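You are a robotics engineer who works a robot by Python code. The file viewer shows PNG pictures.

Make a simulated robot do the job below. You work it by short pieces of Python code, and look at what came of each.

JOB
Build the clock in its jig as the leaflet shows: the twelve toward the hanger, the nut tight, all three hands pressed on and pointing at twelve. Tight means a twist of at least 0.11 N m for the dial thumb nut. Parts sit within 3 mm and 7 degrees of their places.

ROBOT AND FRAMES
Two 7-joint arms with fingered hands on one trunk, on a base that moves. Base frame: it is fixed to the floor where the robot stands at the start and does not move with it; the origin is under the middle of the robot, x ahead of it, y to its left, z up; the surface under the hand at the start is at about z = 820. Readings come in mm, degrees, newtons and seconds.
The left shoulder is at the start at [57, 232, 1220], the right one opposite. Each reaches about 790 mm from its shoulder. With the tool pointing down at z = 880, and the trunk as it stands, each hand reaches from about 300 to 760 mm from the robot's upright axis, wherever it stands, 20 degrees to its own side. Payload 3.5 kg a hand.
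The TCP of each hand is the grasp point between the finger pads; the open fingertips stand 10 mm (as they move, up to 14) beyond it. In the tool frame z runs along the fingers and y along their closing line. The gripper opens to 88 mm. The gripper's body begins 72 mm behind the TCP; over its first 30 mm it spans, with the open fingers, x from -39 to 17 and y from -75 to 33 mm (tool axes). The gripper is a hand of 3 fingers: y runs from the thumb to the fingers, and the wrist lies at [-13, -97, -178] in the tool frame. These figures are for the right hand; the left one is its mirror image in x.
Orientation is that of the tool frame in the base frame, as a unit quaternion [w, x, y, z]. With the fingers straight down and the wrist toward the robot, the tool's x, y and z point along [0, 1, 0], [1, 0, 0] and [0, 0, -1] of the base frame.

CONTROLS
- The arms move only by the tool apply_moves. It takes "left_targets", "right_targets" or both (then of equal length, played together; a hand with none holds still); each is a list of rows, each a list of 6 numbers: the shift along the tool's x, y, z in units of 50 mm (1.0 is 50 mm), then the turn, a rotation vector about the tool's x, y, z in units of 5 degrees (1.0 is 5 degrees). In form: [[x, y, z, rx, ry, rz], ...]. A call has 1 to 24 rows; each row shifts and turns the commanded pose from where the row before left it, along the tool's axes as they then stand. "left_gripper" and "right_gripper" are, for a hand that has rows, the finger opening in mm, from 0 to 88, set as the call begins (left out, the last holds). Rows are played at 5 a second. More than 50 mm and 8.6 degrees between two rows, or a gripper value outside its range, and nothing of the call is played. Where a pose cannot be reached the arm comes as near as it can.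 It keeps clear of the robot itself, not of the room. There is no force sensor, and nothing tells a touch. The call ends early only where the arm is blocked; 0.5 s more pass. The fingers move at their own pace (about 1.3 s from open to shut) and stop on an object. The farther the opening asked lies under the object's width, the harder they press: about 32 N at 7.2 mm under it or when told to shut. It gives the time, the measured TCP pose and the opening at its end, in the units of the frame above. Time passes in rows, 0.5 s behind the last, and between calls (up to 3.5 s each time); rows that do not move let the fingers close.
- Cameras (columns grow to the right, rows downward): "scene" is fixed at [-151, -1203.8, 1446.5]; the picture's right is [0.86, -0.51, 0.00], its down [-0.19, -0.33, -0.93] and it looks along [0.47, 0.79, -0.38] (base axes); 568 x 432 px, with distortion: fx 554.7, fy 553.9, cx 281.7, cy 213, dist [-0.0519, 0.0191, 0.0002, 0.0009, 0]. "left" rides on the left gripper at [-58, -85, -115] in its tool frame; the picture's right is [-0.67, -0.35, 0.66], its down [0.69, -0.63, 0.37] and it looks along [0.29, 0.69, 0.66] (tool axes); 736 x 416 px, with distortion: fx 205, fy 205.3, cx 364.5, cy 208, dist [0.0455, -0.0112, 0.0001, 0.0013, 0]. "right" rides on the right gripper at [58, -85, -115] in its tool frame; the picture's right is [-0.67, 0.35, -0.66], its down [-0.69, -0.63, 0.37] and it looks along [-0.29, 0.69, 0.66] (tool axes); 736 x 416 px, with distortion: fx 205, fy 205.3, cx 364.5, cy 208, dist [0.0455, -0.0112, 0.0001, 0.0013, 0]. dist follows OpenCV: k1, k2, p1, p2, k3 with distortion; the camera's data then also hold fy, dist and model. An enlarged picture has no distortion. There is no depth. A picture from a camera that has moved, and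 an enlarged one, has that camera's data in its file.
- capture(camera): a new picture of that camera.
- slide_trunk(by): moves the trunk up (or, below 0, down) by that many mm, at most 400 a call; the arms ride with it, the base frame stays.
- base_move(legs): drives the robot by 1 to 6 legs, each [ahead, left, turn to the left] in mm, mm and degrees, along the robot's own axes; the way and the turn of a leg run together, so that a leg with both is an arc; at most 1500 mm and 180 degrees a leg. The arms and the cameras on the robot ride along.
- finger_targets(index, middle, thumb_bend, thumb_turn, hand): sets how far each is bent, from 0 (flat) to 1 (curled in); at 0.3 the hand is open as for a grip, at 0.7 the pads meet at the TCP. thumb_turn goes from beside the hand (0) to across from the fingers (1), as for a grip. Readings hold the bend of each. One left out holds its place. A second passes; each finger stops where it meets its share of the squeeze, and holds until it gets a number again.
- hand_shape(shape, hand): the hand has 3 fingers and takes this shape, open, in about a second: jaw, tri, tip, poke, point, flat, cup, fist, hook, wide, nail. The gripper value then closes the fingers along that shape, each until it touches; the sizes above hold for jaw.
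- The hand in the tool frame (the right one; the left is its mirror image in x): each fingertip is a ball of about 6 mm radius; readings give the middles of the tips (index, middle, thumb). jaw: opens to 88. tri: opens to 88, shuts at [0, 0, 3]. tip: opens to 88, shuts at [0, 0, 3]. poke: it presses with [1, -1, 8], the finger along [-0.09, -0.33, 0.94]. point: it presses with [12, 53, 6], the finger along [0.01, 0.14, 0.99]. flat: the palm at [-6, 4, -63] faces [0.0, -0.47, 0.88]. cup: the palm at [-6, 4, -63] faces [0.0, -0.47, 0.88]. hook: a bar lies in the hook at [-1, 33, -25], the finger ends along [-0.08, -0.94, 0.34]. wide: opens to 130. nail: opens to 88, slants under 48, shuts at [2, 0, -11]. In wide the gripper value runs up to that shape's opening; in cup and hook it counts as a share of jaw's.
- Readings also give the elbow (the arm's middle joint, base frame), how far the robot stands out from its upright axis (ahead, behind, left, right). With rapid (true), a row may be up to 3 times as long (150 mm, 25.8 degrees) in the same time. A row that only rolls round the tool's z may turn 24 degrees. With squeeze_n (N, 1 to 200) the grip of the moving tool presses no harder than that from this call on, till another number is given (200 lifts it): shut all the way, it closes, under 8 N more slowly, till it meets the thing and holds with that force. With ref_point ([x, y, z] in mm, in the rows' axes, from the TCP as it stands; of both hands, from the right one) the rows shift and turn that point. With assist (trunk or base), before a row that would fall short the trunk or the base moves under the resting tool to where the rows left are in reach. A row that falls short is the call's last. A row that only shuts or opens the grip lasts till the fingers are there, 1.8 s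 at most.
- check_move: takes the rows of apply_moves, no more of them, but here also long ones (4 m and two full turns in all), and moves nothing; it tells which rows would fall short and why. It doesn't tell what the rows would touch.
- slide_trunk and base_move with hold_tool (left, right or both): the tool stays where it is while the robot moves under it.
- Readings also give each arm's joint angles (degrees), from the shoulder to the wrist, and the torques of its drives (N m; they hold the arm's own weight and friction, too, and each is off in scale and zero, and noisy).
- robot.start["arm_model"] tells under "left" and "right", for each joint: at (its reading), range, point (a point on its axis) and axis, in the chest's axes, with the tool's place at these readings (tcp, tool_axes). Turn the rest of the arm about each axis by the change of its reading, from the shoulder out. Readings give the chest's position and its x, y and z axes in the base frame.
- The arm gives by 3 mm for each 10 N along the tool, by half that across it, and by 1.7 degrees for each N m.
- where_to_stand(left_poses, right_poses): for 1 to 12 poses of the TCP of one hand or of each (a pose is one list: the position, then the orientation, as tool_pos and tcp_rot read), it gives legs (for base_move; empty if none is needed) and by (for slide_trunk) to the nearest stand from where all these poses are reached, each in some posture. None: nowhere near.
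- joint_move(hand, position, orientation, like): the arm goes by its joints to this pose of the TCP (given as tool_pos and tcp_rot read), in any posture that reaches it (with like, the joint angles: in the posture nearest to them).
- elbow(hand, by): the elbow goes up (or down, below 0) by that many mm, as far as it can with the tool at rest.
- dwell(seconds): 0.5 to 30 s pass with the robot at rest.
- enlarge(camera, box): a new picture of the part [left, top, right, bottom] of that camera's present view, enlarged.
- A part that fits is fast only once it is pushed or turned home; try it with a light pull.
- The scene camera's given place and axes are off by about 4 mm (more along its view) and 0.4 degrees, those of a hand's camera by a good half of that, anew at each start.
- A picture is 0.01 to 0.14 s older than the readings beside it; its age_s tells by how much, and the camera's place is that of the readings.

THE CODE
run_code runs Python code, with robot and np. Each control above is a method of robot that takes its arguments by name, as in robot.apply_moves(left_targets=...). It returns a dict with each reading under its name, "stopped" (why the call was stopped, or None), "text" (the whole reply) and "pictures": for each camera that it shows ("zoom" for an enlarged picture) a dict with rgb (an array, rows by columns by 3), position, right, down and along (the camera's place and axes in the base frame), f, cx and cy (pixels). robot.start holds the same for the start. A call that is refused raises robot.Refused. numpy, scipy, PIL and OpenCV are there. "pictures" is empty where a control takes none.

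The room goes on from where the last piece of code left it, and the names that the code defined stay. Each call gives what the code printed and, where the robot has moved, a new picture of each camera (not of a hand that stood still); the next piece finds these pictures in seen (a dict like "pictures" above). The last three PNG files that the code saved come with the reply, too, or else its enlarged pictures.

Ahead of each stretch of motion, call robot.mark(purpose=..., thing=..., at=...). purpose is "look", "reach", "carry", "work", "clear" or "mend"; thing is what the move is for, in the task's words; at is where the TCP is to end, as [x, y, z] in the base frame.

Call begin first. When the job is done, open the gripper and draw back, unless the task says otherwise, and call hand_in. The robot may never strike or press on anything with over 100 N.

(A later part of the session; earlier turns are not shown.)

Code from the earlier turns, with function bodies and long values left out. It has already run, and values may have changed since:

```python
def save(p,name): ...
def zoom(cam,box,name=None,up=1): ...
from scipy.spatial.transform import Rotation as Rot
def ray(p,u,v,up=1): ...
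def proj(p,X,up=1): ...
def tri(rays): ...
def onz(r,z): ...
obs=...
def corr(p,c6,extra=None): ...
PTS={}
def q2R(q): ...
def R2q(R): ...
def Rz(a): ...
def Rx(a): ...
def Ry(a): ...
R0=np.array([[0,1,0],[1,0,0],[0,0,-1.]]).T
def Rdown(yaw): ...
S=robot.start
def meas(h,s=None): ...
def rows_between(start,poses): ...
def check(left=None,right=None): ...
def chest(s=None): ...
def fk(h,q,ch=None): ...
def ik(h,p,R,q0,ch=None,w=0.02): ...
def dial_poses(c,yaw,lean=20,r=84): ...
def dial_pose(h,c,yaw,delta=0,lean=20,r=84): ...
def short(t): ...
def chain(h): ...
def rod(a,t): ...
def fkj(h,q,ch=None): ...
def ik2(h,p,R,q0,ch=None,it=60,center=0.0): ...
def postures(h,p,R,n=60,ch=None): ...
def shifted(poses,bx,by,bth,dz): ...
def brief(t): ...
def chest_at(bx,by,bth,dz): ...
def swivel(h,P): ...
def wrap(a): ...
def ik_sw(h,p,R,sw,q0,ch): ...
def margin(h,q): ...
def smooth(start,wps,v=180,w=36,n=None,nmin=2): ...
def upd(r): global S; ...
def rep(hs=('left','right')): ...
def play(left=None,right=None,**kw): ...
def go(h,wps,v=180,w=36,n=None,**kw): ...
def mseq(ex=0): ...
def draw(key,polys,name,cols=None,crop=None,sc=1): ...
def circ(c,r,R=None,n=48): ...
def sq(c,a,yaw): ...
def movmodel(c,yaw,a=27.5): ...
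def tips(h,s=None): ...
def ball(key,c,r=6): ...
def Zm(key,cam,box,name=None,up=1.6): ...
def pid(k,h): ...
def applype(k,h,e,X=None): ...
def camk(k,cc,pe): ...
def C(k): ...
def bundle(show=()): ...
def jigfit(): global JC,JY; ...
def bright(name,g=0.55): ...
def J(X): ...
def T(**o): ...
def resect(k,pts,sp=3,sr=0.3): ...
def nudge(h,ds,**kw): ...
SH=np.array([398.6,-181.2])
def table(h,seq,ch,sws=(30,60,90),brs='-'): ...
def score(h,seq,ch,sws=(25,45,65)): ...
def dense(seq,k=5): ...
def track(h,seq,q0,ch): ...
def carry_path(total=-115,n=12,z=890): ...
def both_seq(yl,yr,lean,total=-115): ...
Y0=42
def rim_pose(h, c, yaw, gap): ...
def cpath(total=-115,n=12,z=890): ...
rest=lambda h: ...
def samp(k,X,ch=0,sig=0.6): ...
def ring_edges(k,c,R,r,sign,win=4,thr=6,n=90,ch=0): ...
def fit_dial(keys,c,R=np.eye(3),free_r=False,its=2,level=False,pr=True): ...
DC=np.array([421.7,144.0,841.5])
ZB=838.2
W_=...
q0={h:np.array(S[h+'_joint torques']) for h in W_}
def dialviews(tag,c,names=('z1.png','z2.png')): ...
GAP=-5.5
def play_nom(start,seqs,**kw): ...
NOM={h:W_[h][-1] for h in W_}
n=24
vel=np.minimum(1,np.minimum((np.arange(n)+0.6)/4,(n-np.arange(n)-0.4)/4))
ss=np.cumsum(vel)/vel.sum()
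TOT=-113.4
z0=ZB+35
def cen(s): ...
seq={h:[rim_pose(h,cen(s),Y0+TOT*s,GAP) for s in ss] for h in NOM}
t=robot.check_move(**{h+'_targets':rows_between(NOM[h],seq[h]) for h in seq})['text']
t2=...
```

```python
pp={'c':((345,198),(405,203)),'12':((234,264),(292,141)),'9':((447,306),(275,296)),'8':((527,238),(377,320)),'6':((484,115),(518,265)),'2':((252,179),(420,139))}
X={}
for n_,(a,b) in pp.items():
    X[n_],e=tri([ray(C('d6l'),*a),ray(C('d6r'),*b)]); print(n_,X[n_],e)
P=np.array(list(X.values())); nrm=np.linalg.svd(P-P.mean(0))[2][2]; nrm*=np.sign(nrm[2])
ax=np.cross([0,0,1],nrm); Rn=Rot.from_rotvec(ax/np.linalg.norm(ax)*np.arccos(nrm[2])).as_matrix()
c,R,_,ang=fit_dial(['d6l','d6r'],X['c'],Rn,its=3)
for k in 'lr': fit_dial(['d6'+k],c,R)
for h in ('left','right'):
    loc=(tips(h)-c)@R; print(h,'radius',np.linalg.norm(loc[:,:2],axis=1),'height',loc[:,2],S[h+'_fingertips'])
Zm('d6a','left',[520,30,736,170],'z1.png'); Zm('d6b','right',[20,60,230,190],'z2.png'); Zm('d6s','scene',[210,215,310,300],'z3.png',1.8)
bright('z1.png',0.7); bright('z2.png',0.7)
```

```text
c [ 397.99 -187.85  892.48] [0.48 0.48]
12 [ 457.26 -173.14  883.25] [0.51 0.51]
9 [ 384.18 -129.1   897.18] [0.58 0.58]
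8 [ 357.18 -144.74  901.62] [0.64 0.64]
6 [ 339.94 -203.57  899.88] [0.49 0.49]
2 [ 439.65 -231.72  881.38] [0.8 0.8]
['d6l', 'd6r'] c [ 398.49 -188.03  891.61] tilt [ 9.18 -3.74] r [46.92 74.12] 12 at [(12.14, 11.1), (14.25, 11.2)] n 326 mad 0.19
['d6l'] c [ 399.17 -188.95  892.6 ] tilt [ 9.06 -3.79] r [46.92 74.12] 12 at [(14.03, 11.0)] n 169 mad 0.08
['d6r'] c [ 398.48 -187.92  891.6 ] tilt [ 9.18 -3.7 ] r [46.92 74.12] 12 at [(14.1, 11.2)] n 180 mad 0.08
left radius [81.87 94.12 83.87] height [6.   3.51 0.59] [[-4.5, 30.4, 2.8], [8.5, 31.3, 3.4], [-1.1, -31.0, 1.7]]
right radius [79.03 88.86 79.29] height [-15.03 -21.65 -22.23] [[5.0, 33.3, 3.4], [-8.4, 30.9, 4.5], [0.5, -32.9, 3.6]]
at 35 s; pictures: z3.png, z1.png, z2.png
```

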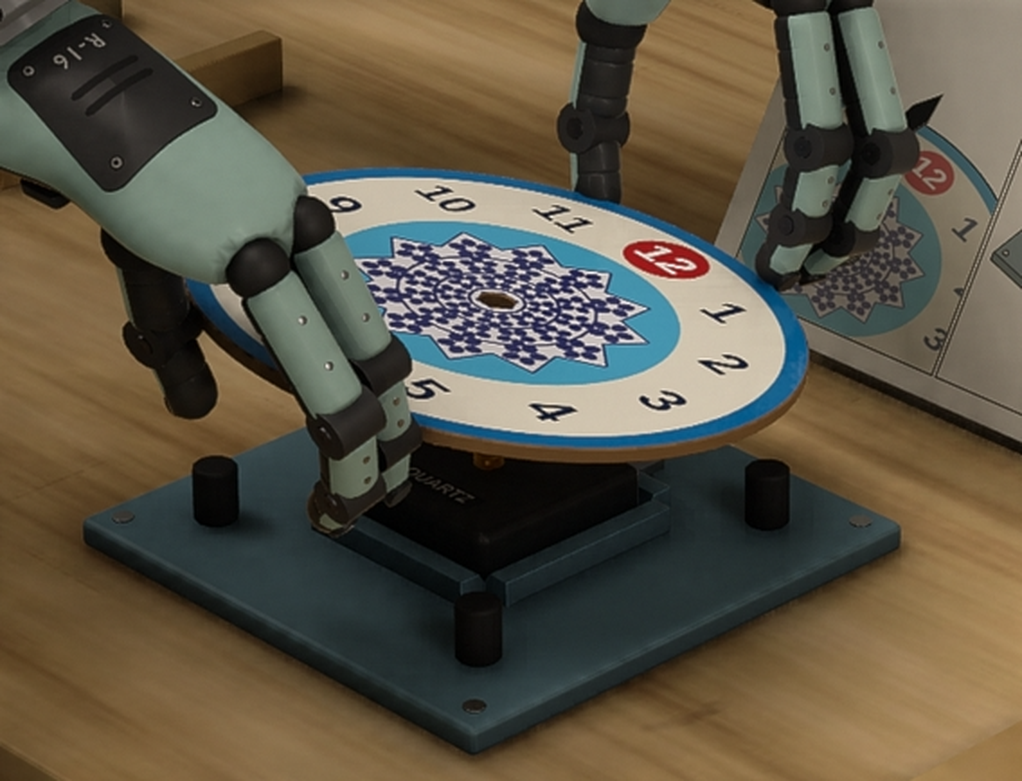

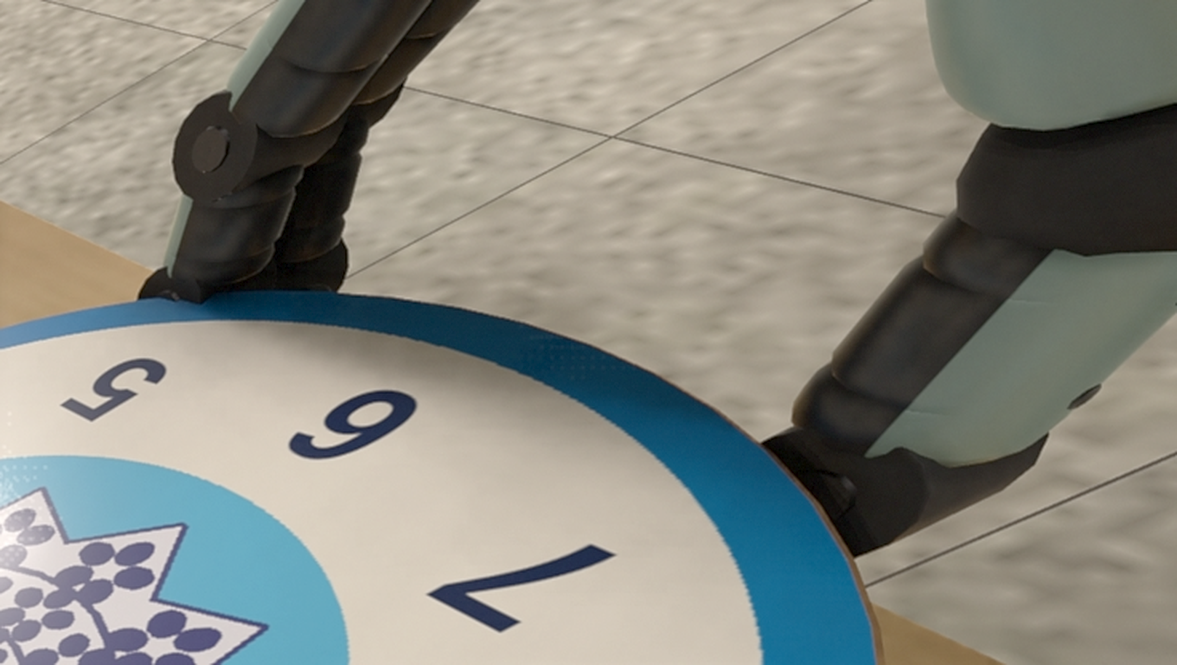

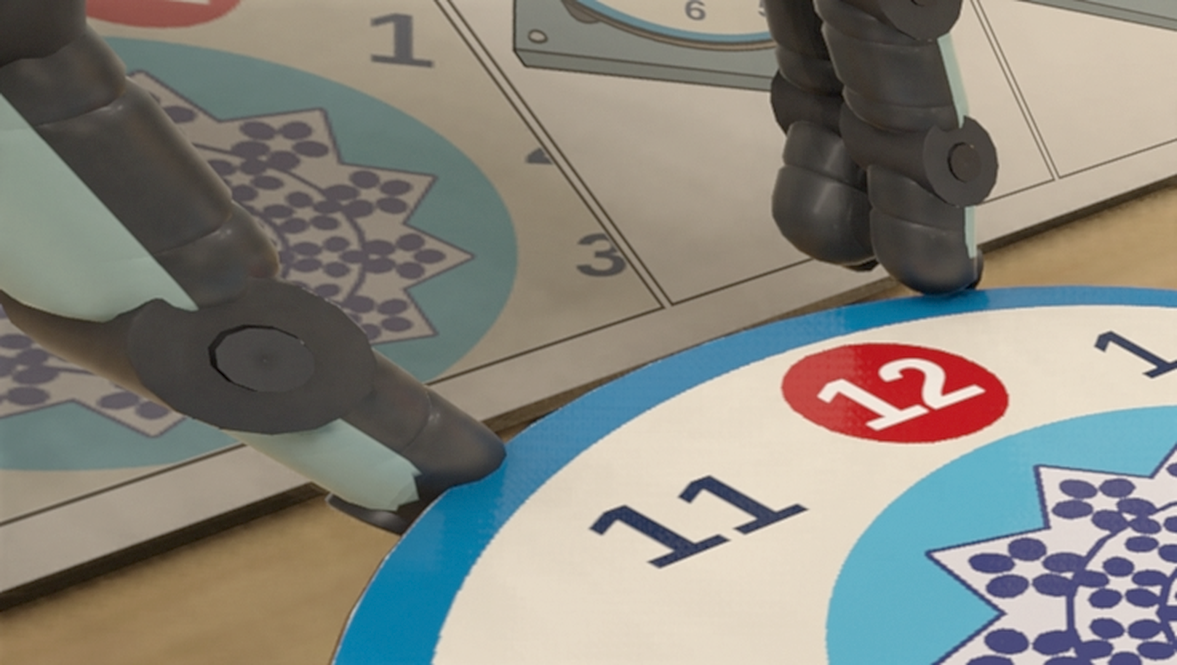

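```python
def nudge2(dl,dr=None,**kw):
    dr=dl if dr is None else dr; a={}
    for h,ds in (('left',dl),('right',dr)):
        R=meas(h)[1]; a[h+'_targets']=[list(map(float,np.r_[R.T@np.array(d,float)/50,0,0,0])) for d in ds]
    return upd(robot.apply_moves(**a,**kw))
d=np.array([0.4,7.0,0])
nudge2([d*0.3,d*0.45+[0,0,-1],d*0.25+[0,0,-3],[0,0,-5],[0,0,-6],[0,0,-4]]); rep()
Zm('d7l','left',[300,40,736,330],None); Zm('d7r','right',[0,40,440,330],None)
c,R,_,ang=fit_dial(['d7l','d7r'],c+d+[0,0,-19],R,its=4)
for k in 'lr': fit_dial(['d7'+k],c,R)
for h in ('left','right'):
    loc=(tips(h)-c)@R; print(h,'radius',np.linalg.norm(loc[:,:2],axis=1),'height',loc[:,2])
Zm('d7a','left',[440,150,510,205],'z1.png'); Zm('d7b','right',[230,150,300,205],'z2.png'); Zm('d7s','scene',[210,215,310,300],'z3.png',1.8)
```

```text
left [ 474.3 -149.8  868.9] yaw -67.0 z-axis [-0.262, -0.084, -0.961] w 43.2 q [65.8, 4.8, -55.8, 55.9, 93.7, -65.9, 5.4] 
   tips [[-4.8, 27.9, 3.4], [8.9, 31.2, 3.2], [0.4, -27.0, 2.2]] [0.5, 0.49, 0.5, 1.0]
right [ 324.4 -202.   865. ] yaw -75.9 z-axis [0.259, 0.089, -0.962] w 50.2 q [-3.8, 2.3, -28.6, 132.5, 13.9, -144.7, 145.2] 
   tips [[5.5, 31.0, 2.6], [-8.4, 30.9, 4.5], [0.5, -32.9, 3.6]] [0.47, 0.48, 0.46, 1.0]
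t 37.1 stopped None chest [-2.1, -1.6, 1205.6]
['d7l', 'd7r'] c [ 400.24 -182.23  859.97] tilt [12.33  3.87] r [46.92 74.12] 12 at [(12.01, 11.0), (13.33, 11.0)] n 358 mad 0.31
['d7l'] c [ 400.64 -182.61  860.31] tilt [12.64  3.25] r [46.92 74.12] 12 at [(12.33, 10.9)] n 180 mad 0.05
['d7r'] c [ 399.92 -181.75  859.99] tilt [12.84  3.19] r [46.92 74.12] 12 at [(12.31, 11.0)] n 180 mad 0.05
left radius [76.66 90.66 82.03] height [23.58 23.07 24.7 ]
right radius [77.89 88.18 82.19] height [-13.53 -21.89 -14.45]
at 37 s; pictures: scene, right, left, z1.png, z2.png, z3.png
```

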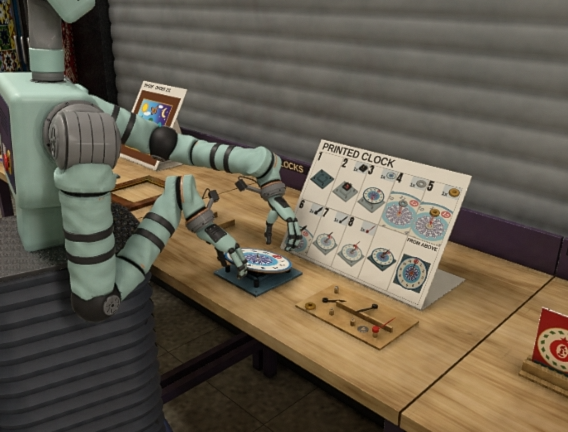

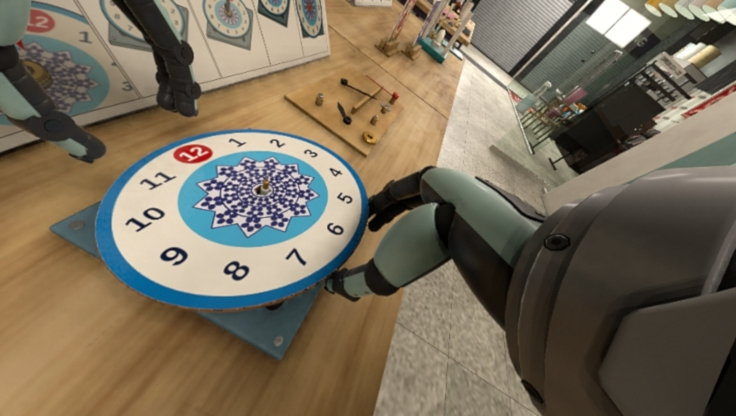

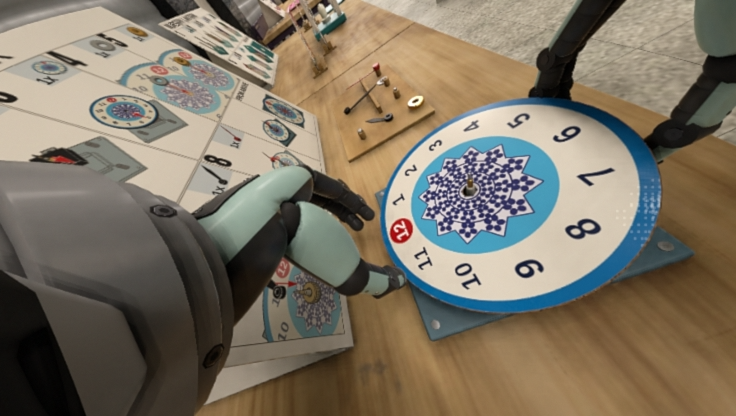

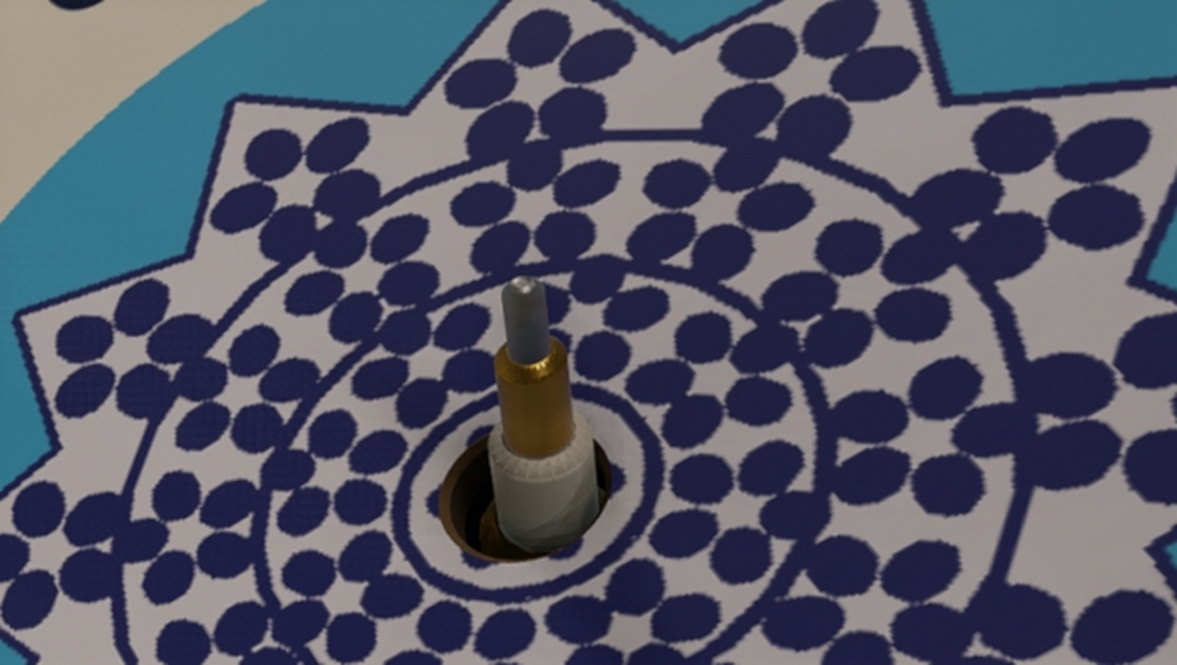

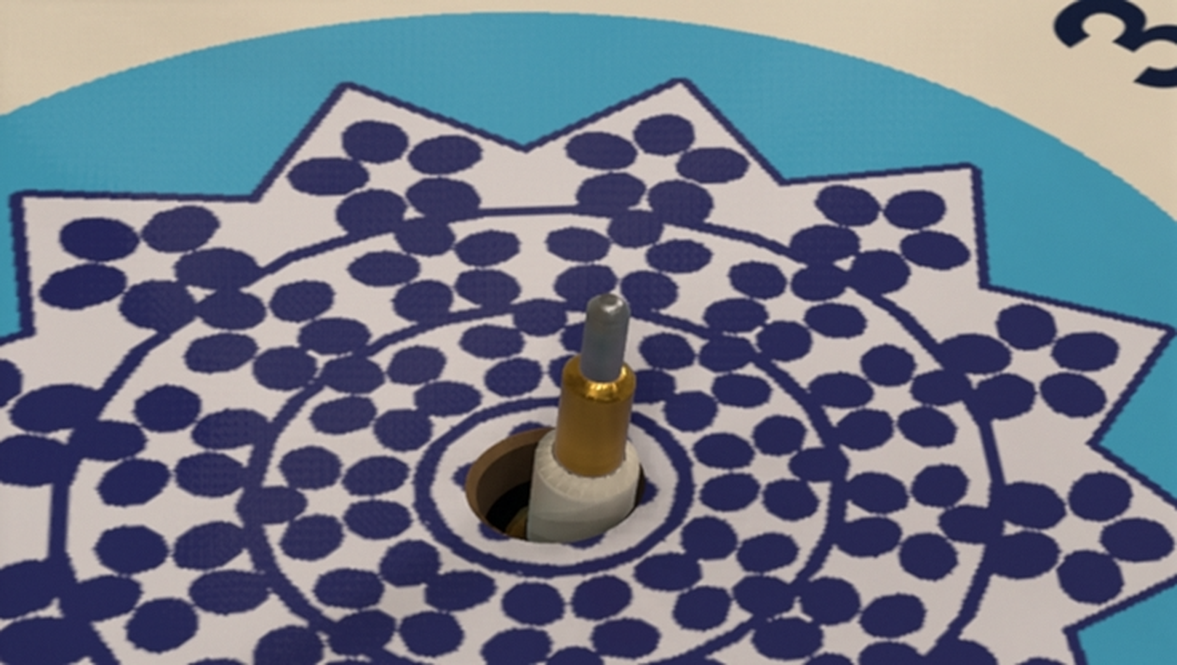

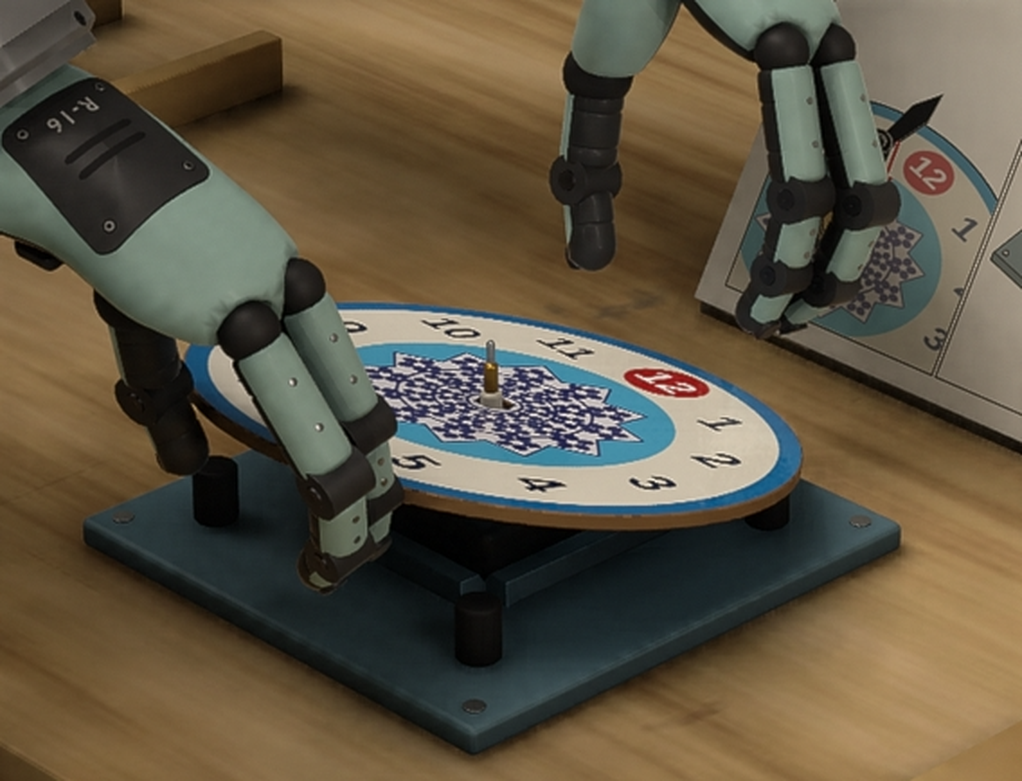

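```python
o=np.array([np.cos(np.radians(-161.4)),np.sin(np.radians(-161.4)),0]); dn=np.array([0,0,-1.])
nudge('right',[o*1.0+dn*1.5,o*1.2+dn*3,o*1.0+dn*4,o*0.8+dn*4,o*0.6+dn*4,o*0.6+dn*4,o*1.2+dn*2.5,o*1.8,o*2.0,o*2.0]); rep(['right'])
Zm('d8l','left',[300,40,736,330],None); Zm('d8r','right',[0,40,440,330],None)
c,R,_,ang=fit_dial(['d8l','d8r'],[*SH,848],np.eye(3),its=4)
for k in 'lr': fit_dial(['d8'+k],c,R)
Zm('d8a','left',[430,160,500,215],'z1.png'); Zm('d8b','right',[215,130,285,195],'z2.png'); Zm('d8s','scene',[210,215,310,300],'z3.png',1.8)
```

```text
right [ 311.5 -203.1  843.6] yaw -75.8 z-axis [0.26, 0.09, -0.961] w 50.2 q [-6.8, 5.9, -30.9, 131.2, 12.0, -139.3, 147.0] 
   tips [[5.5, 31.0, 2.6], [-8.4, 30.9, 4.5], [0.5, -32.9, 3.6]] [0.47, 0.48, 0.46, 1.0]
t 40.3 stopped None chest [-2.0, -1.6, 1205.6]
['d8l', 'd8r'] c [ 399.8  -181.62  848.39] tilt [ 0.14 -0.05] r [46.92 74.12] 12 at [(9.38, 10.9), (10.42, 11.1)] n 359 mad 0.30
['d8l'] c [ 399.43 -182.93  847.8 ] tilt [-0.07  0.  ] r [46.92 74.12] 12 at [(10.31, 10.9)] n 179 mad 0.09
['d8r'] c [ 399.99 -181.52  848.03] tilt [-0.05  0.05] r [46.92 74.12] 12 at [(10.28, 11.1)] n 180 mad 0.06
at 40 s; pictures: scene, right, z1.png, z2.png, z3.png
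```

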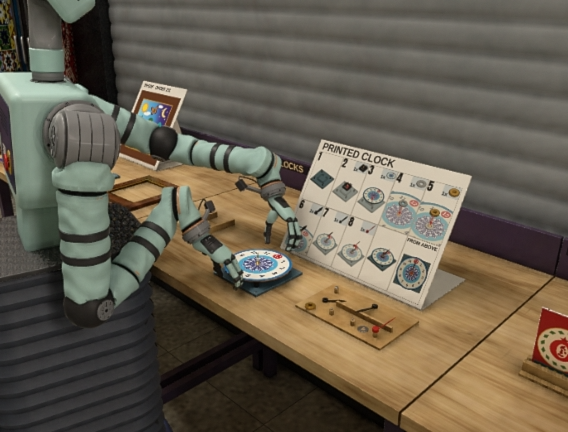

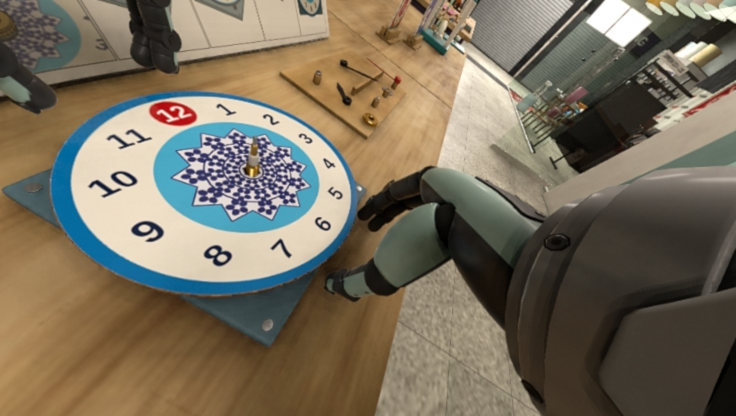

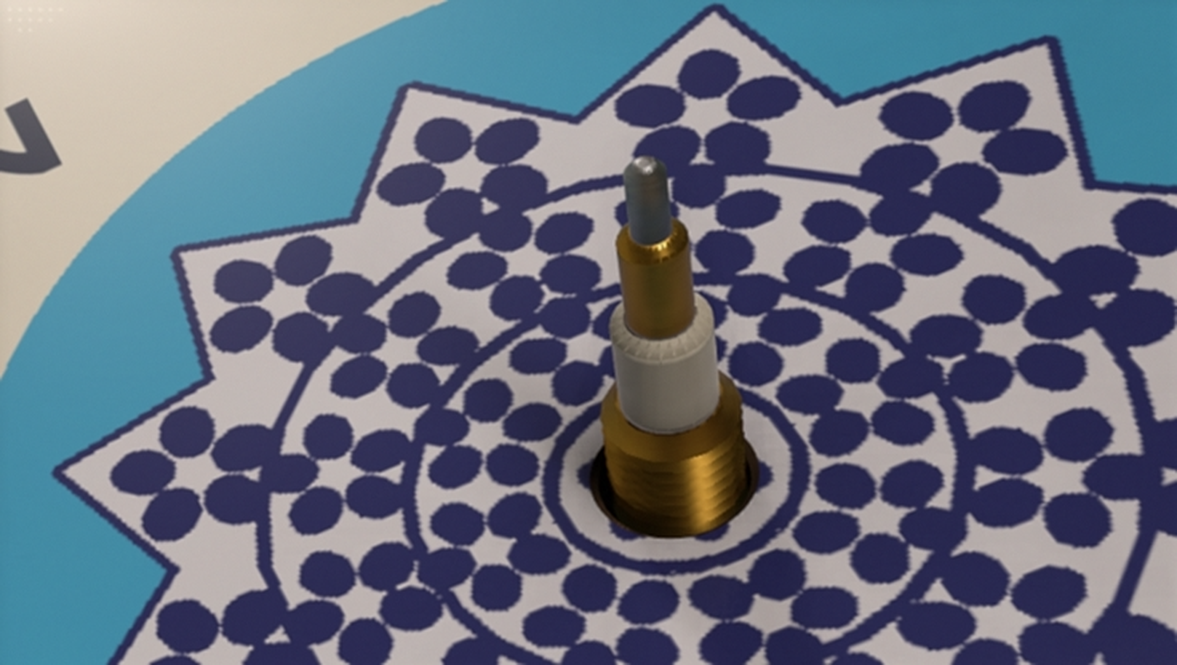

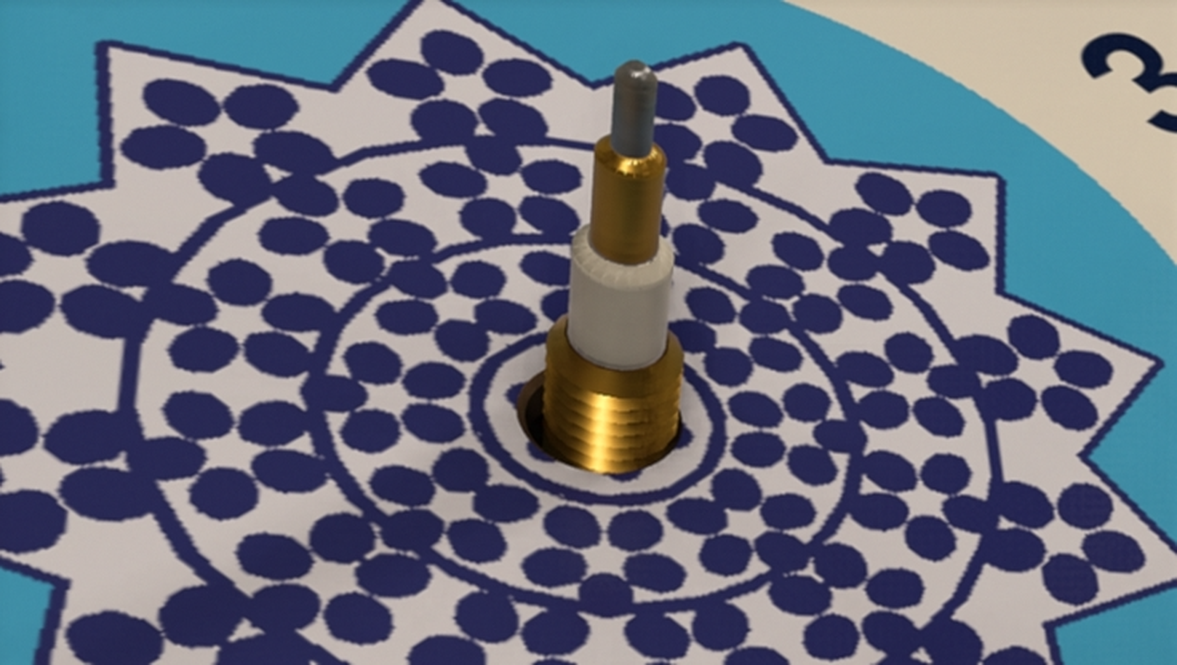

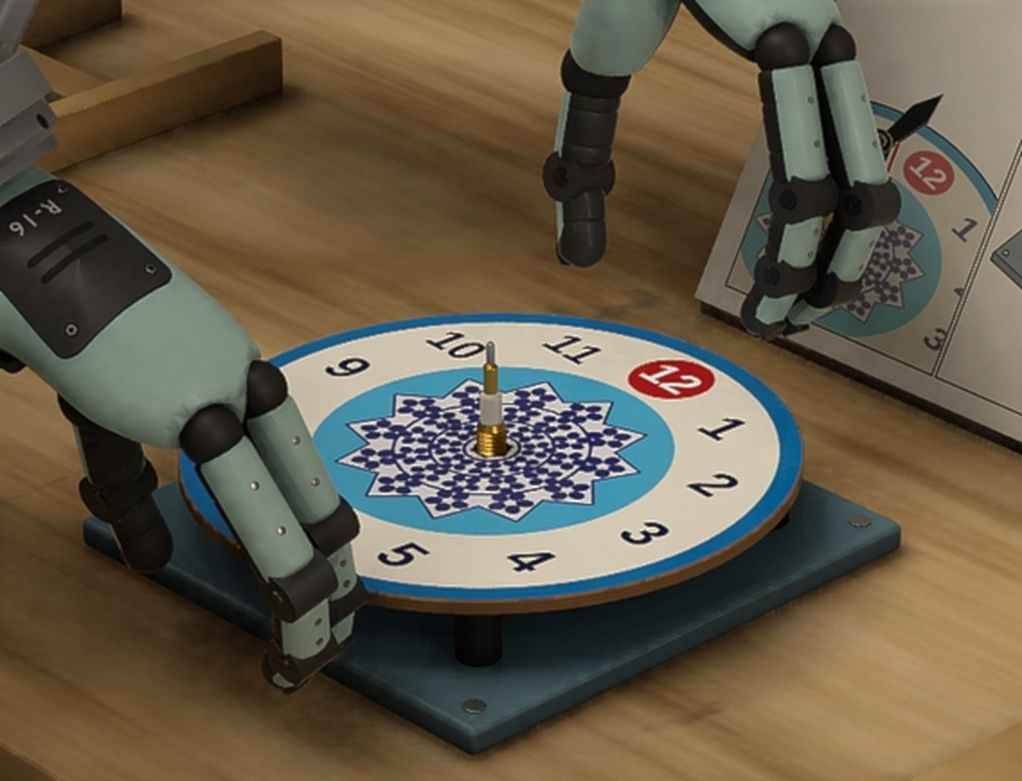

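```python
rep(['left'])
cc=np.array([399.5,-181.8,846.0]); ya=Y0+TOT
robot.mark(purpose='mend',thing='dial',at=list(rim_pose('right',cc,ya+4.5,-2)[0]))
A={'left':[rim_pose('left',cc+[0,0,14],ya,4),rim_pose('left',cc,ya,3),rim_pose('left',cc,ya,-2.8)],'right':[rim_pose('right',cc+[0,0,-1],ya,4),rim_pose('right',cc,ya,3),rim_pose('right',cc,ya,-2.8)]}
play(left=smooth(meas('left'),A['left'],n=8),right=smooth(meas('right'),A['right'],n=8))
for h in A: print(h,'err',meas(h)[0]-A[h][-1][0])
c,R,ang=dialviews('d9',[*SH,848])
```

```text
left [ 474.4 -149.8  868.8] yaw -67.0 z-axis [-0.262, -0.084, -0.961] w 48.2 q [65.8, 4.8, -55.8, 55.8, 93.7, -65.9, 5.3] 
   tips [[-5.1, 30.7, 2.8], [9.2, 31.4, 2.6], [-0.8, -31.5, 2.6]] [0.48, 0.48, 0.5, 1.0]
t 40.3 stopped None chest [-2.0, -1.6, 1205.6]
left err [-0.49 -0.39 -0.08]
right err [ 1.9  -0.14 -0.78]
['d9l', 'd9r'] c [ 399.51 -182.3   847.8 ] tilt [ 0.1  -0.11] r [46.92 74.12] 12 at [(9.2, 11.0), (10.42, 11.1)] n 353 mad 0.21
['d9l'] c [ 399.36 -182.52  847.6 ] tilt [-0.06  0.09] r [46.92 74.12] 12 at [(9.32, 11.0)] n 176 mad 0.08
['d9r'] c [ 400.34 -181.49  846.53] tilt [-0.1   0.11] r [46.92 74.12] 12 at [(9.23, 11.2)] n 180 mad 0.05
left tips: radius [82.86 95.65 84.24] height [-1.39 -5.12 -0.67]
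right tips: radius [81.47 92.97 83.37] height [-1.96 -7.59 -3.61]
at 42 s; pictures: scene, right, left, 299_zoom.png, 300_zoom.png
```

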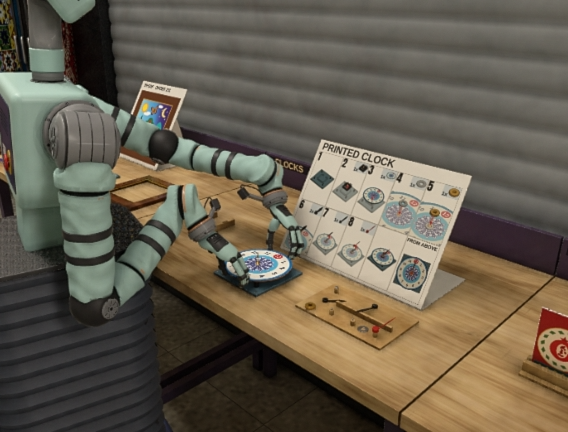

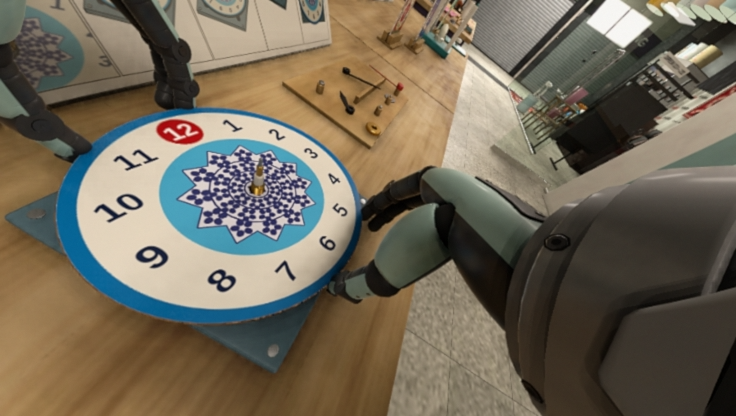

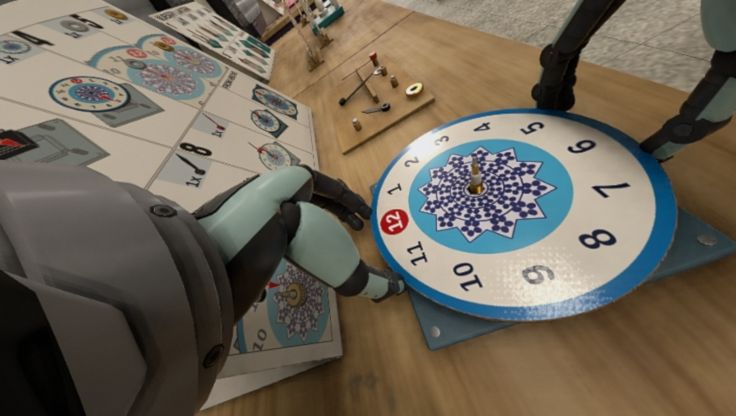

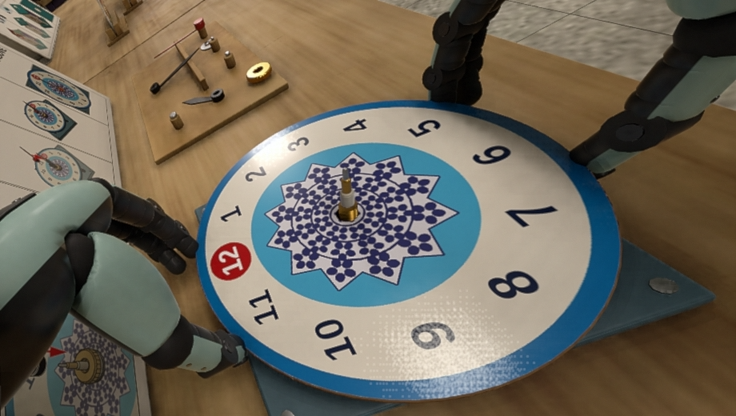

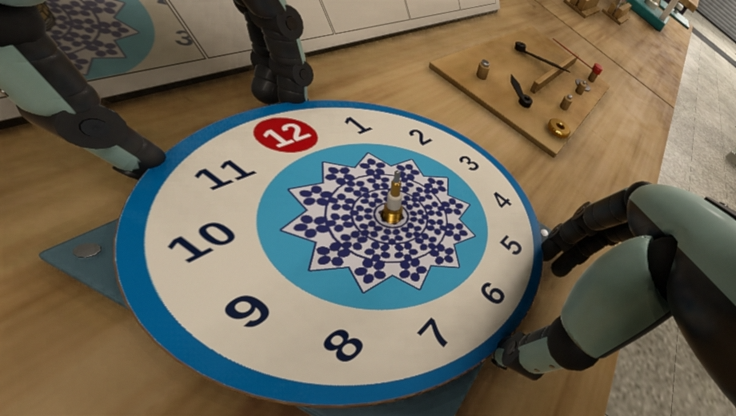

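```python
NOM={h:A[h][-1] for h in A}
seq={h:[rim_pose(h,cc,ya+a,g) for a,g in ((0.8,-2.8),(2.4,-2.8),(4.2,-2.8),(5.5,-2.8),(5.5,-2.8),(5.5,-0.5),(5.5,3),(5.5,6))] for h in NOM}
play_nom(dict(NOM),seq)
c,R,ang=dialviews('d10',[*SH,848])
Zm('ta','left',[335,50,440,155],'z1.png'); Zm('tb','right',[275,65,410,150],'z2.png'); Zm('tc','scene',[295,280,400,350],'z3.png',1.8)
```

```text
left err [-0.24 -0.89  0.52] [-0.1  -0.15  0.16] q [63.7, 5.0, -56.7, 55.7, 88.4, -61.1, 8.6]
right err [ 1.59 -0.56 -2.58] [-0.08  0.32 -0.14] q [-5.8, 11.1, -28.6, 133.5, 16.8, -136.7, 142.2]
t 44.5 None [-3.2, -1.2, 1204.3]
['d10l', 'd10r'] c [ 401.42 -183.18  846.21] tilt [-0.02  0.34] r [46.92 74.12] 12 at [(15.84, 11.1), (16.53, 11.3)] n 354 mad 0.30
['d10l'] c [ 401.68 -183.01  846.79] tilt [-0.14 -0.07] r [46.92 74.12] 12 at [(16.27, 11.0)] n 174 mad 0.08
['d10r'] c [ 399.79 -182.57  847.36] tilt [-0.02  0.22] r [46.92 74.12] 12 at [(16.15, 11.2)] n 180 mad 0.04
left tips: radius [ 89.48 102.46  89.26] height [ 0.82 -2.88  0.86]
right tips: radius [ 91.07 102.86  89.06] height [-2.49 -8.08 -1.63]
at 44 s; pictures: scene, right, left, z1.png, z2.png, z3.png
```

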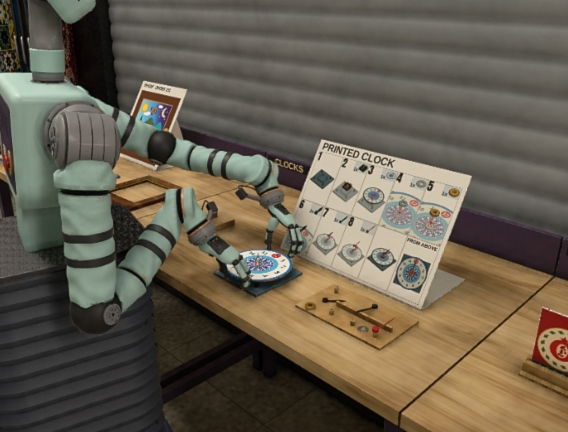

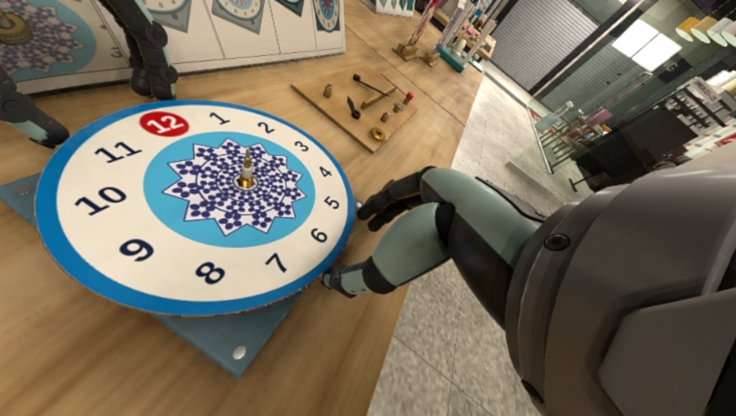

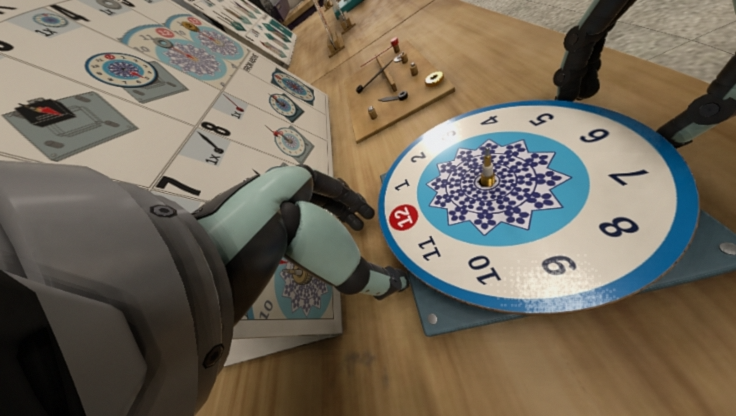

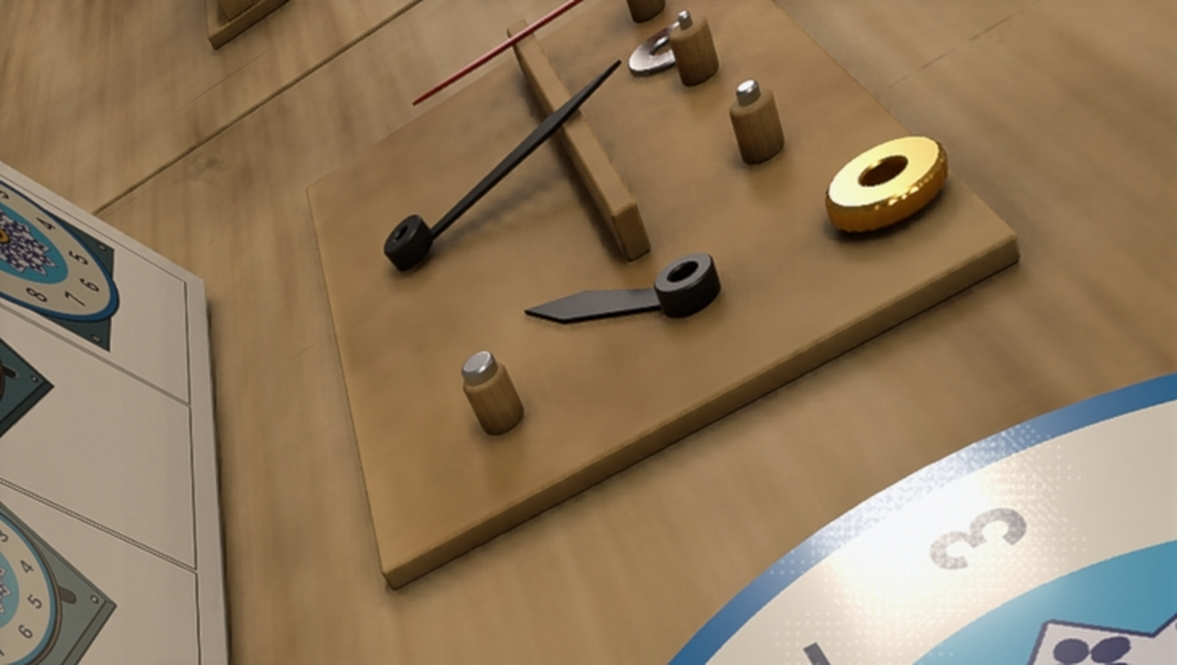

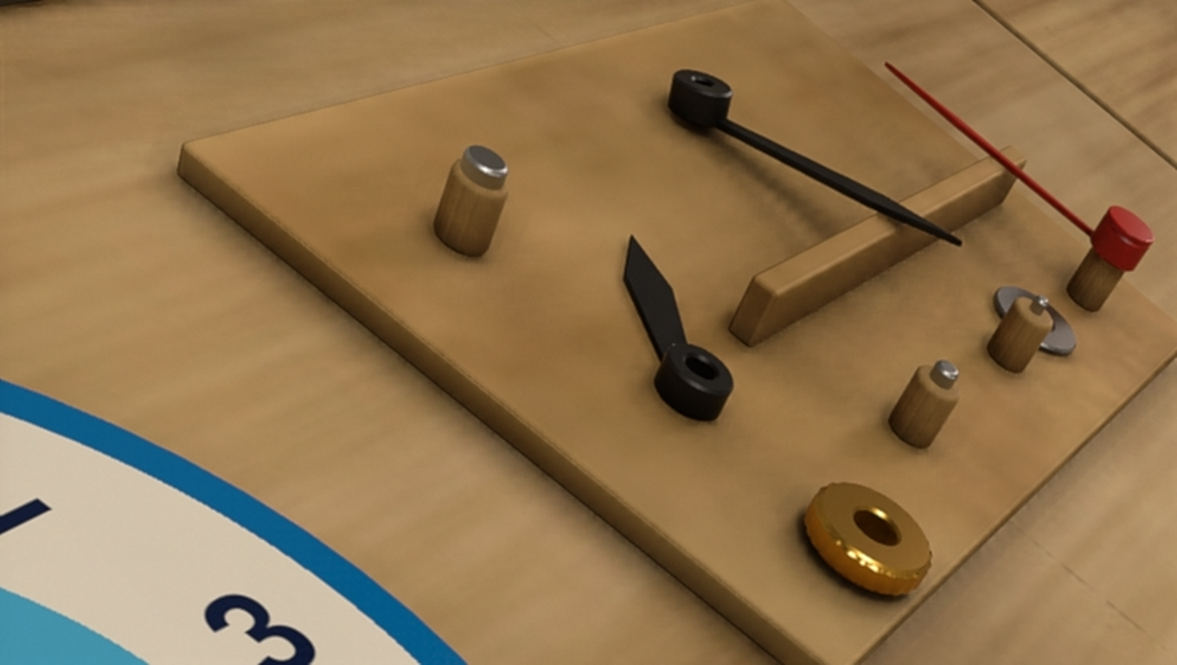

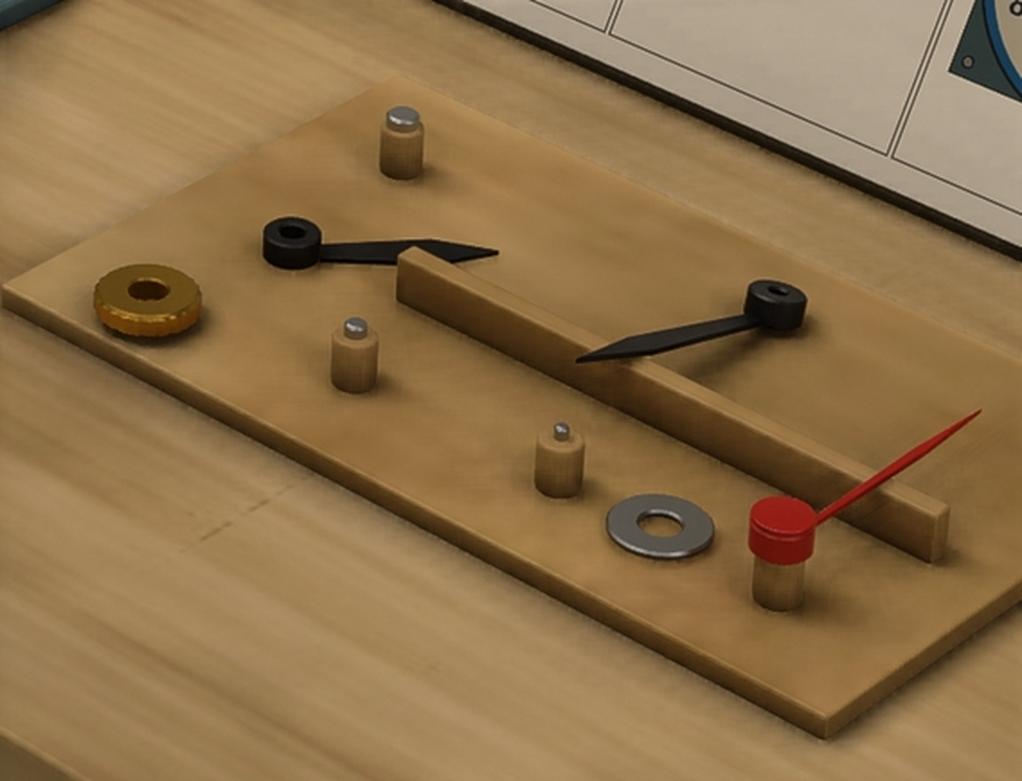

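```python
for n_,(a,b) in {'peg1':((480,363),(486,161)),'peg2':((748,87),(946,368)),'peg3':((685,14),(1041,299)),'nut':((884,170),(876,524)),'hourhub':((684,268),(703,366)),'hourtip':((526,311),(632,236)),'minhub':((401,230),(704,81)),'mintip':((620,61),(962,243)),'sectip':((414,103),(887,64))}.items():
    obs[n_]['ta']=a; obs[n_]['tb']=b
obs['sechub']['tb']=(1130,224)
obs['railL_near']={'ta':(635,200),'tb':(774,291),'ts':(398,256)}
obs['railL_far']={'ta':(614,211),'tb':(754,279),'ts':(416,247)}
obs['railR_near']={'tb':(1027,160),'ts':(935,514)}
obs['railL_nb']={'ta':(650,247),'tb':(751,346),'ts':(397,298)}
obs['trayFL']={'ta':(386,571),'tb':(183,143),'tl':(450,538)}
bundle(['peg1','peg2','peg3','nut','hourhub','hourtip','minhub','mintip','sectip','sechub','washer','railL_near','railL_far','railR_near','railL_nb','trayFL','trayNL','pin'])
d=PTS['railL_near']-PTS['railR_near']; TY=np.degrees(np.arctan2(d[1],d[0]))-90; print('tray yaw',TY)
for n_ in ['peg1','peg2','peg3','nut','hourhub','hourtip','minhub','mintip','sectip','sechub','railL_near','railL_far','railR_near','trayFL','trayNL']: print(n_,Rz(-TY)@(PTS[n_]-PTS['washer']))
k='ts'; s_=C(k)['f']*1.8/((PTS['washer']-C(k)['position'])@C(k)['along']); print('px/mm',s_,'washer',108/s_,'hole',46/s_,'nut',108/s_,'hub',58/s_,'red',66/s_,'peg',48/s_)
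```

```text
peg1 [ 502.52 -351.18  840.53] [0.2  0.14 0.17 0.18 0.11 0.18 0.05]
peg2 [ 442.18 -417.72  840.55] [0.09 0.49 0.18 0.38 0.14 0.12]
peg3 [ 455.37 -471.11  840.58] [0.2  0.17 0.19 0.27]
nut [ 418.98 -374.    833.21] [0.38 0.28 0.18 0.35 0.06 0.22 0.08]
hourhub [ 460.08 -369.3   832.78] [0.27 0.77 0.2  0.23 0.43 0.2  0.2 ]
hourtip [ 499.64 -391.97  827.06] [0.1  0.37 0.15 0.15 0.15 0.16 0.27]
minhub [ 534.5  -444.65  833.82] [0.13 0.87 0.14 0.36 0.57 0.43]
mintip [ 470.94 -456.06  843.21] [0.34 0.96 0.23 0.35 0.33]
sectip [ 535.02 -507.96  838.89] [0.32 0.76 0.06 0.3  0.21]
sechub [ 468.64 -524.21  845.53] [0.7  0.26 0.47]
washer [ 463.22 -494.26  828.41] [0. 0.]
trayNL [ 399.3  -346.5   824.85] [0.43 0.39 0.05]
pin [ 398.83 -181.21  878.26] [0.21 0.33 0.23 0.19]
railL_near [ 469.22 -396.07  837.82] [0.2  0.38 0.36]
railL_far [ 474.01 -395.42  837.53] [0.34 0.53 0.28]
railR_near [ 502.65 -530.82  837.77] [0.23 0.23]
railL_nb [ 469.11 -396.34  826.87] [0.26 0.29 0.09]
trayFL [ 528.01 -313.3   826.31] [0.17 0.12 0.14]
{'left': array([-2.25,  1.9 , -2.63, -0.02, -0.03, -0.06]), 'right': array([-0.72,  1.5 , -2.14,  0.05,  0.02, -0.21]), 'scene': array([ 2.51, -0.37,  4.07,  0.23,  0.09, -0.21])} cost 83.56137681131484 n 307
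   ('left', 358.1, 213.3, 851.9) [ 0.25 -0.4   0.44 -0.05 -0.02  0.06]
   ('left', 398.0, -178.8, 1023.5) [-0.12  0.06 -0.51  0.01  0.02  0.02]
   ('left', 398.5, -177.4, 895.3) [ 0.63  0.97  0.44  0.02 -0.02 -0.02]
   ('left', 398.6, -181.0, 863.9) [-0.27 -0.21 -0.49 -0.01  0.02  0.01]
   ('left', 406.3, -10.5, 1153.8) [ 0.05  0.21  0.58  0.07 -0.04  0.  ]
   ('left', 480.9, -146.5, 848.9) [-0.63 -0.04  0.13 -0.05  0.05 -0.07]
   ('left', 669.6, 102.4, 882.7) [-0.2  -0.05 -0.43  0.    0.   -0.01]
   ('right', 319.7, -219.1, 845.8) [ 0.54  0.35 -0.04  0.04 -0.02  0.08]
   ('right', 335.9, -431.3, 1023.8) [-0.19 -0.79  0.41 -0.09  0.01 -0.04]
   ('right', 343.2, -433.0, 1009.6) [ 0.15  0.1  -0.04  0.02 -0.06 -0.02]
   ('right', 343.3, -430.3, 882.2) [-0.05 -0.06 -0.    0.01 -0.01  0.03]
   ('right', 343.6, -430.4, 882.2) [-0.05  0.02 -0.24 -0.   -0.04  0.02]
   ('right', 482.1, 75.5, 852.9) [-0.12 -0.08 -0.21  0.02  0.   -0.08]
tray yaw 13.932064169090026
peg1 [ 72.6  129.41  12.13]
peg2 [-1.99 79.35 12.14]
peg3 [-2.04 24.36 12.17]
nut [-13.98 127.38   4.81]
hourhub [ 27.04 122.04   4.37]
hourtip [59.98 90.51 -1.34]
minhub [81.13 30.99  5.42]
mintip [16.69 35.22 14.8 ]
sectip [ 66.39 -30.58  10.49]
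sechub [ -1.95 -30.37  17.13]
railL_near [29.47 93.86  9.41]
railL_far [34.27 93.34  9.12]
railR_near [ 29.47 -44.97   9.36]
trayFL [106.45 160.04  -2.09]
trayNL [-26.46 158.8   -3.56]
px/mm 4.956207954163365 washer 21.790853208505247 hole 9.281289329548532 nut 21.790853208505247 hub 11.702495241604671 red 13.316632516308763 peg 9.684823648224555
at 44 s; pictures: none, as the robot has not moved
```

```python
WS=PTS['washer']; pl,Rl=meas('left'); pr,Rr=meas('right')
Rlo=Rz(-62)@Rx(-20)@R0
WL=[(pl+[3,8,24],Rl),([470,-75,880],Rlo),([445,-25,868],Rlo)]
WR=[(pr+[-4,-8,28],Rr),([385,-360,905],Rz(-25)@Rx(7)@R0),([WS[0]-3,WS[1],880],Rdown(TY))]
cam=np.array(WL[-1][0])+Rlo@np.array([-58,-85,-115]); v=Rlo.T@(np.r_[SH,865]-cam); print(cam,v, 'px',364+205*(v@[-.67,-.35,.66])/(v@[.29,.69,.66]),208+205*(v@[.69,-.63,.37])/(v@[.29,.69,.66]))
t=check(left=WL+[WL[-1]]*12,right=WR+[([WS[0],WS[1],820],Rdown(TY)),([WS[0],WS[1],880],Rdown(TY)),([*SH,890],Rdown(TY)),([*SH,845],Rdown(TY))]+[([*SH,850],Rdown(a)) for a in (50,90,120,60,0,-30,-60,-90)]); print(t)
```

```text
[391.7   42.93 995.9 ] [-48.38 201.13 156.91] px 422.8842307570975 116.38008873333088
right hand would fall short: row 15 (row 15: the arm would meet the robot's body; short by 0.0 mm and 18.0 degrees; the last pose is in reach with the trunk moved by -50.0 mm; with assist the robot looks for a place from which the rows are in reach)
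left fingertips at the last pose, as now bent (base frame): [[454.0, -55.0, 866.0], [465.0, -49.0, 861.0], [428.0, 2.0, 864.0]]
right fingertips at the last pose, as now bent (base frame): [[404.0, -212.0, 849.0], [390.0, -212.0, 848.0], [402.0, -150.0, 849.0]]
at 44 s; pictures: scene
```

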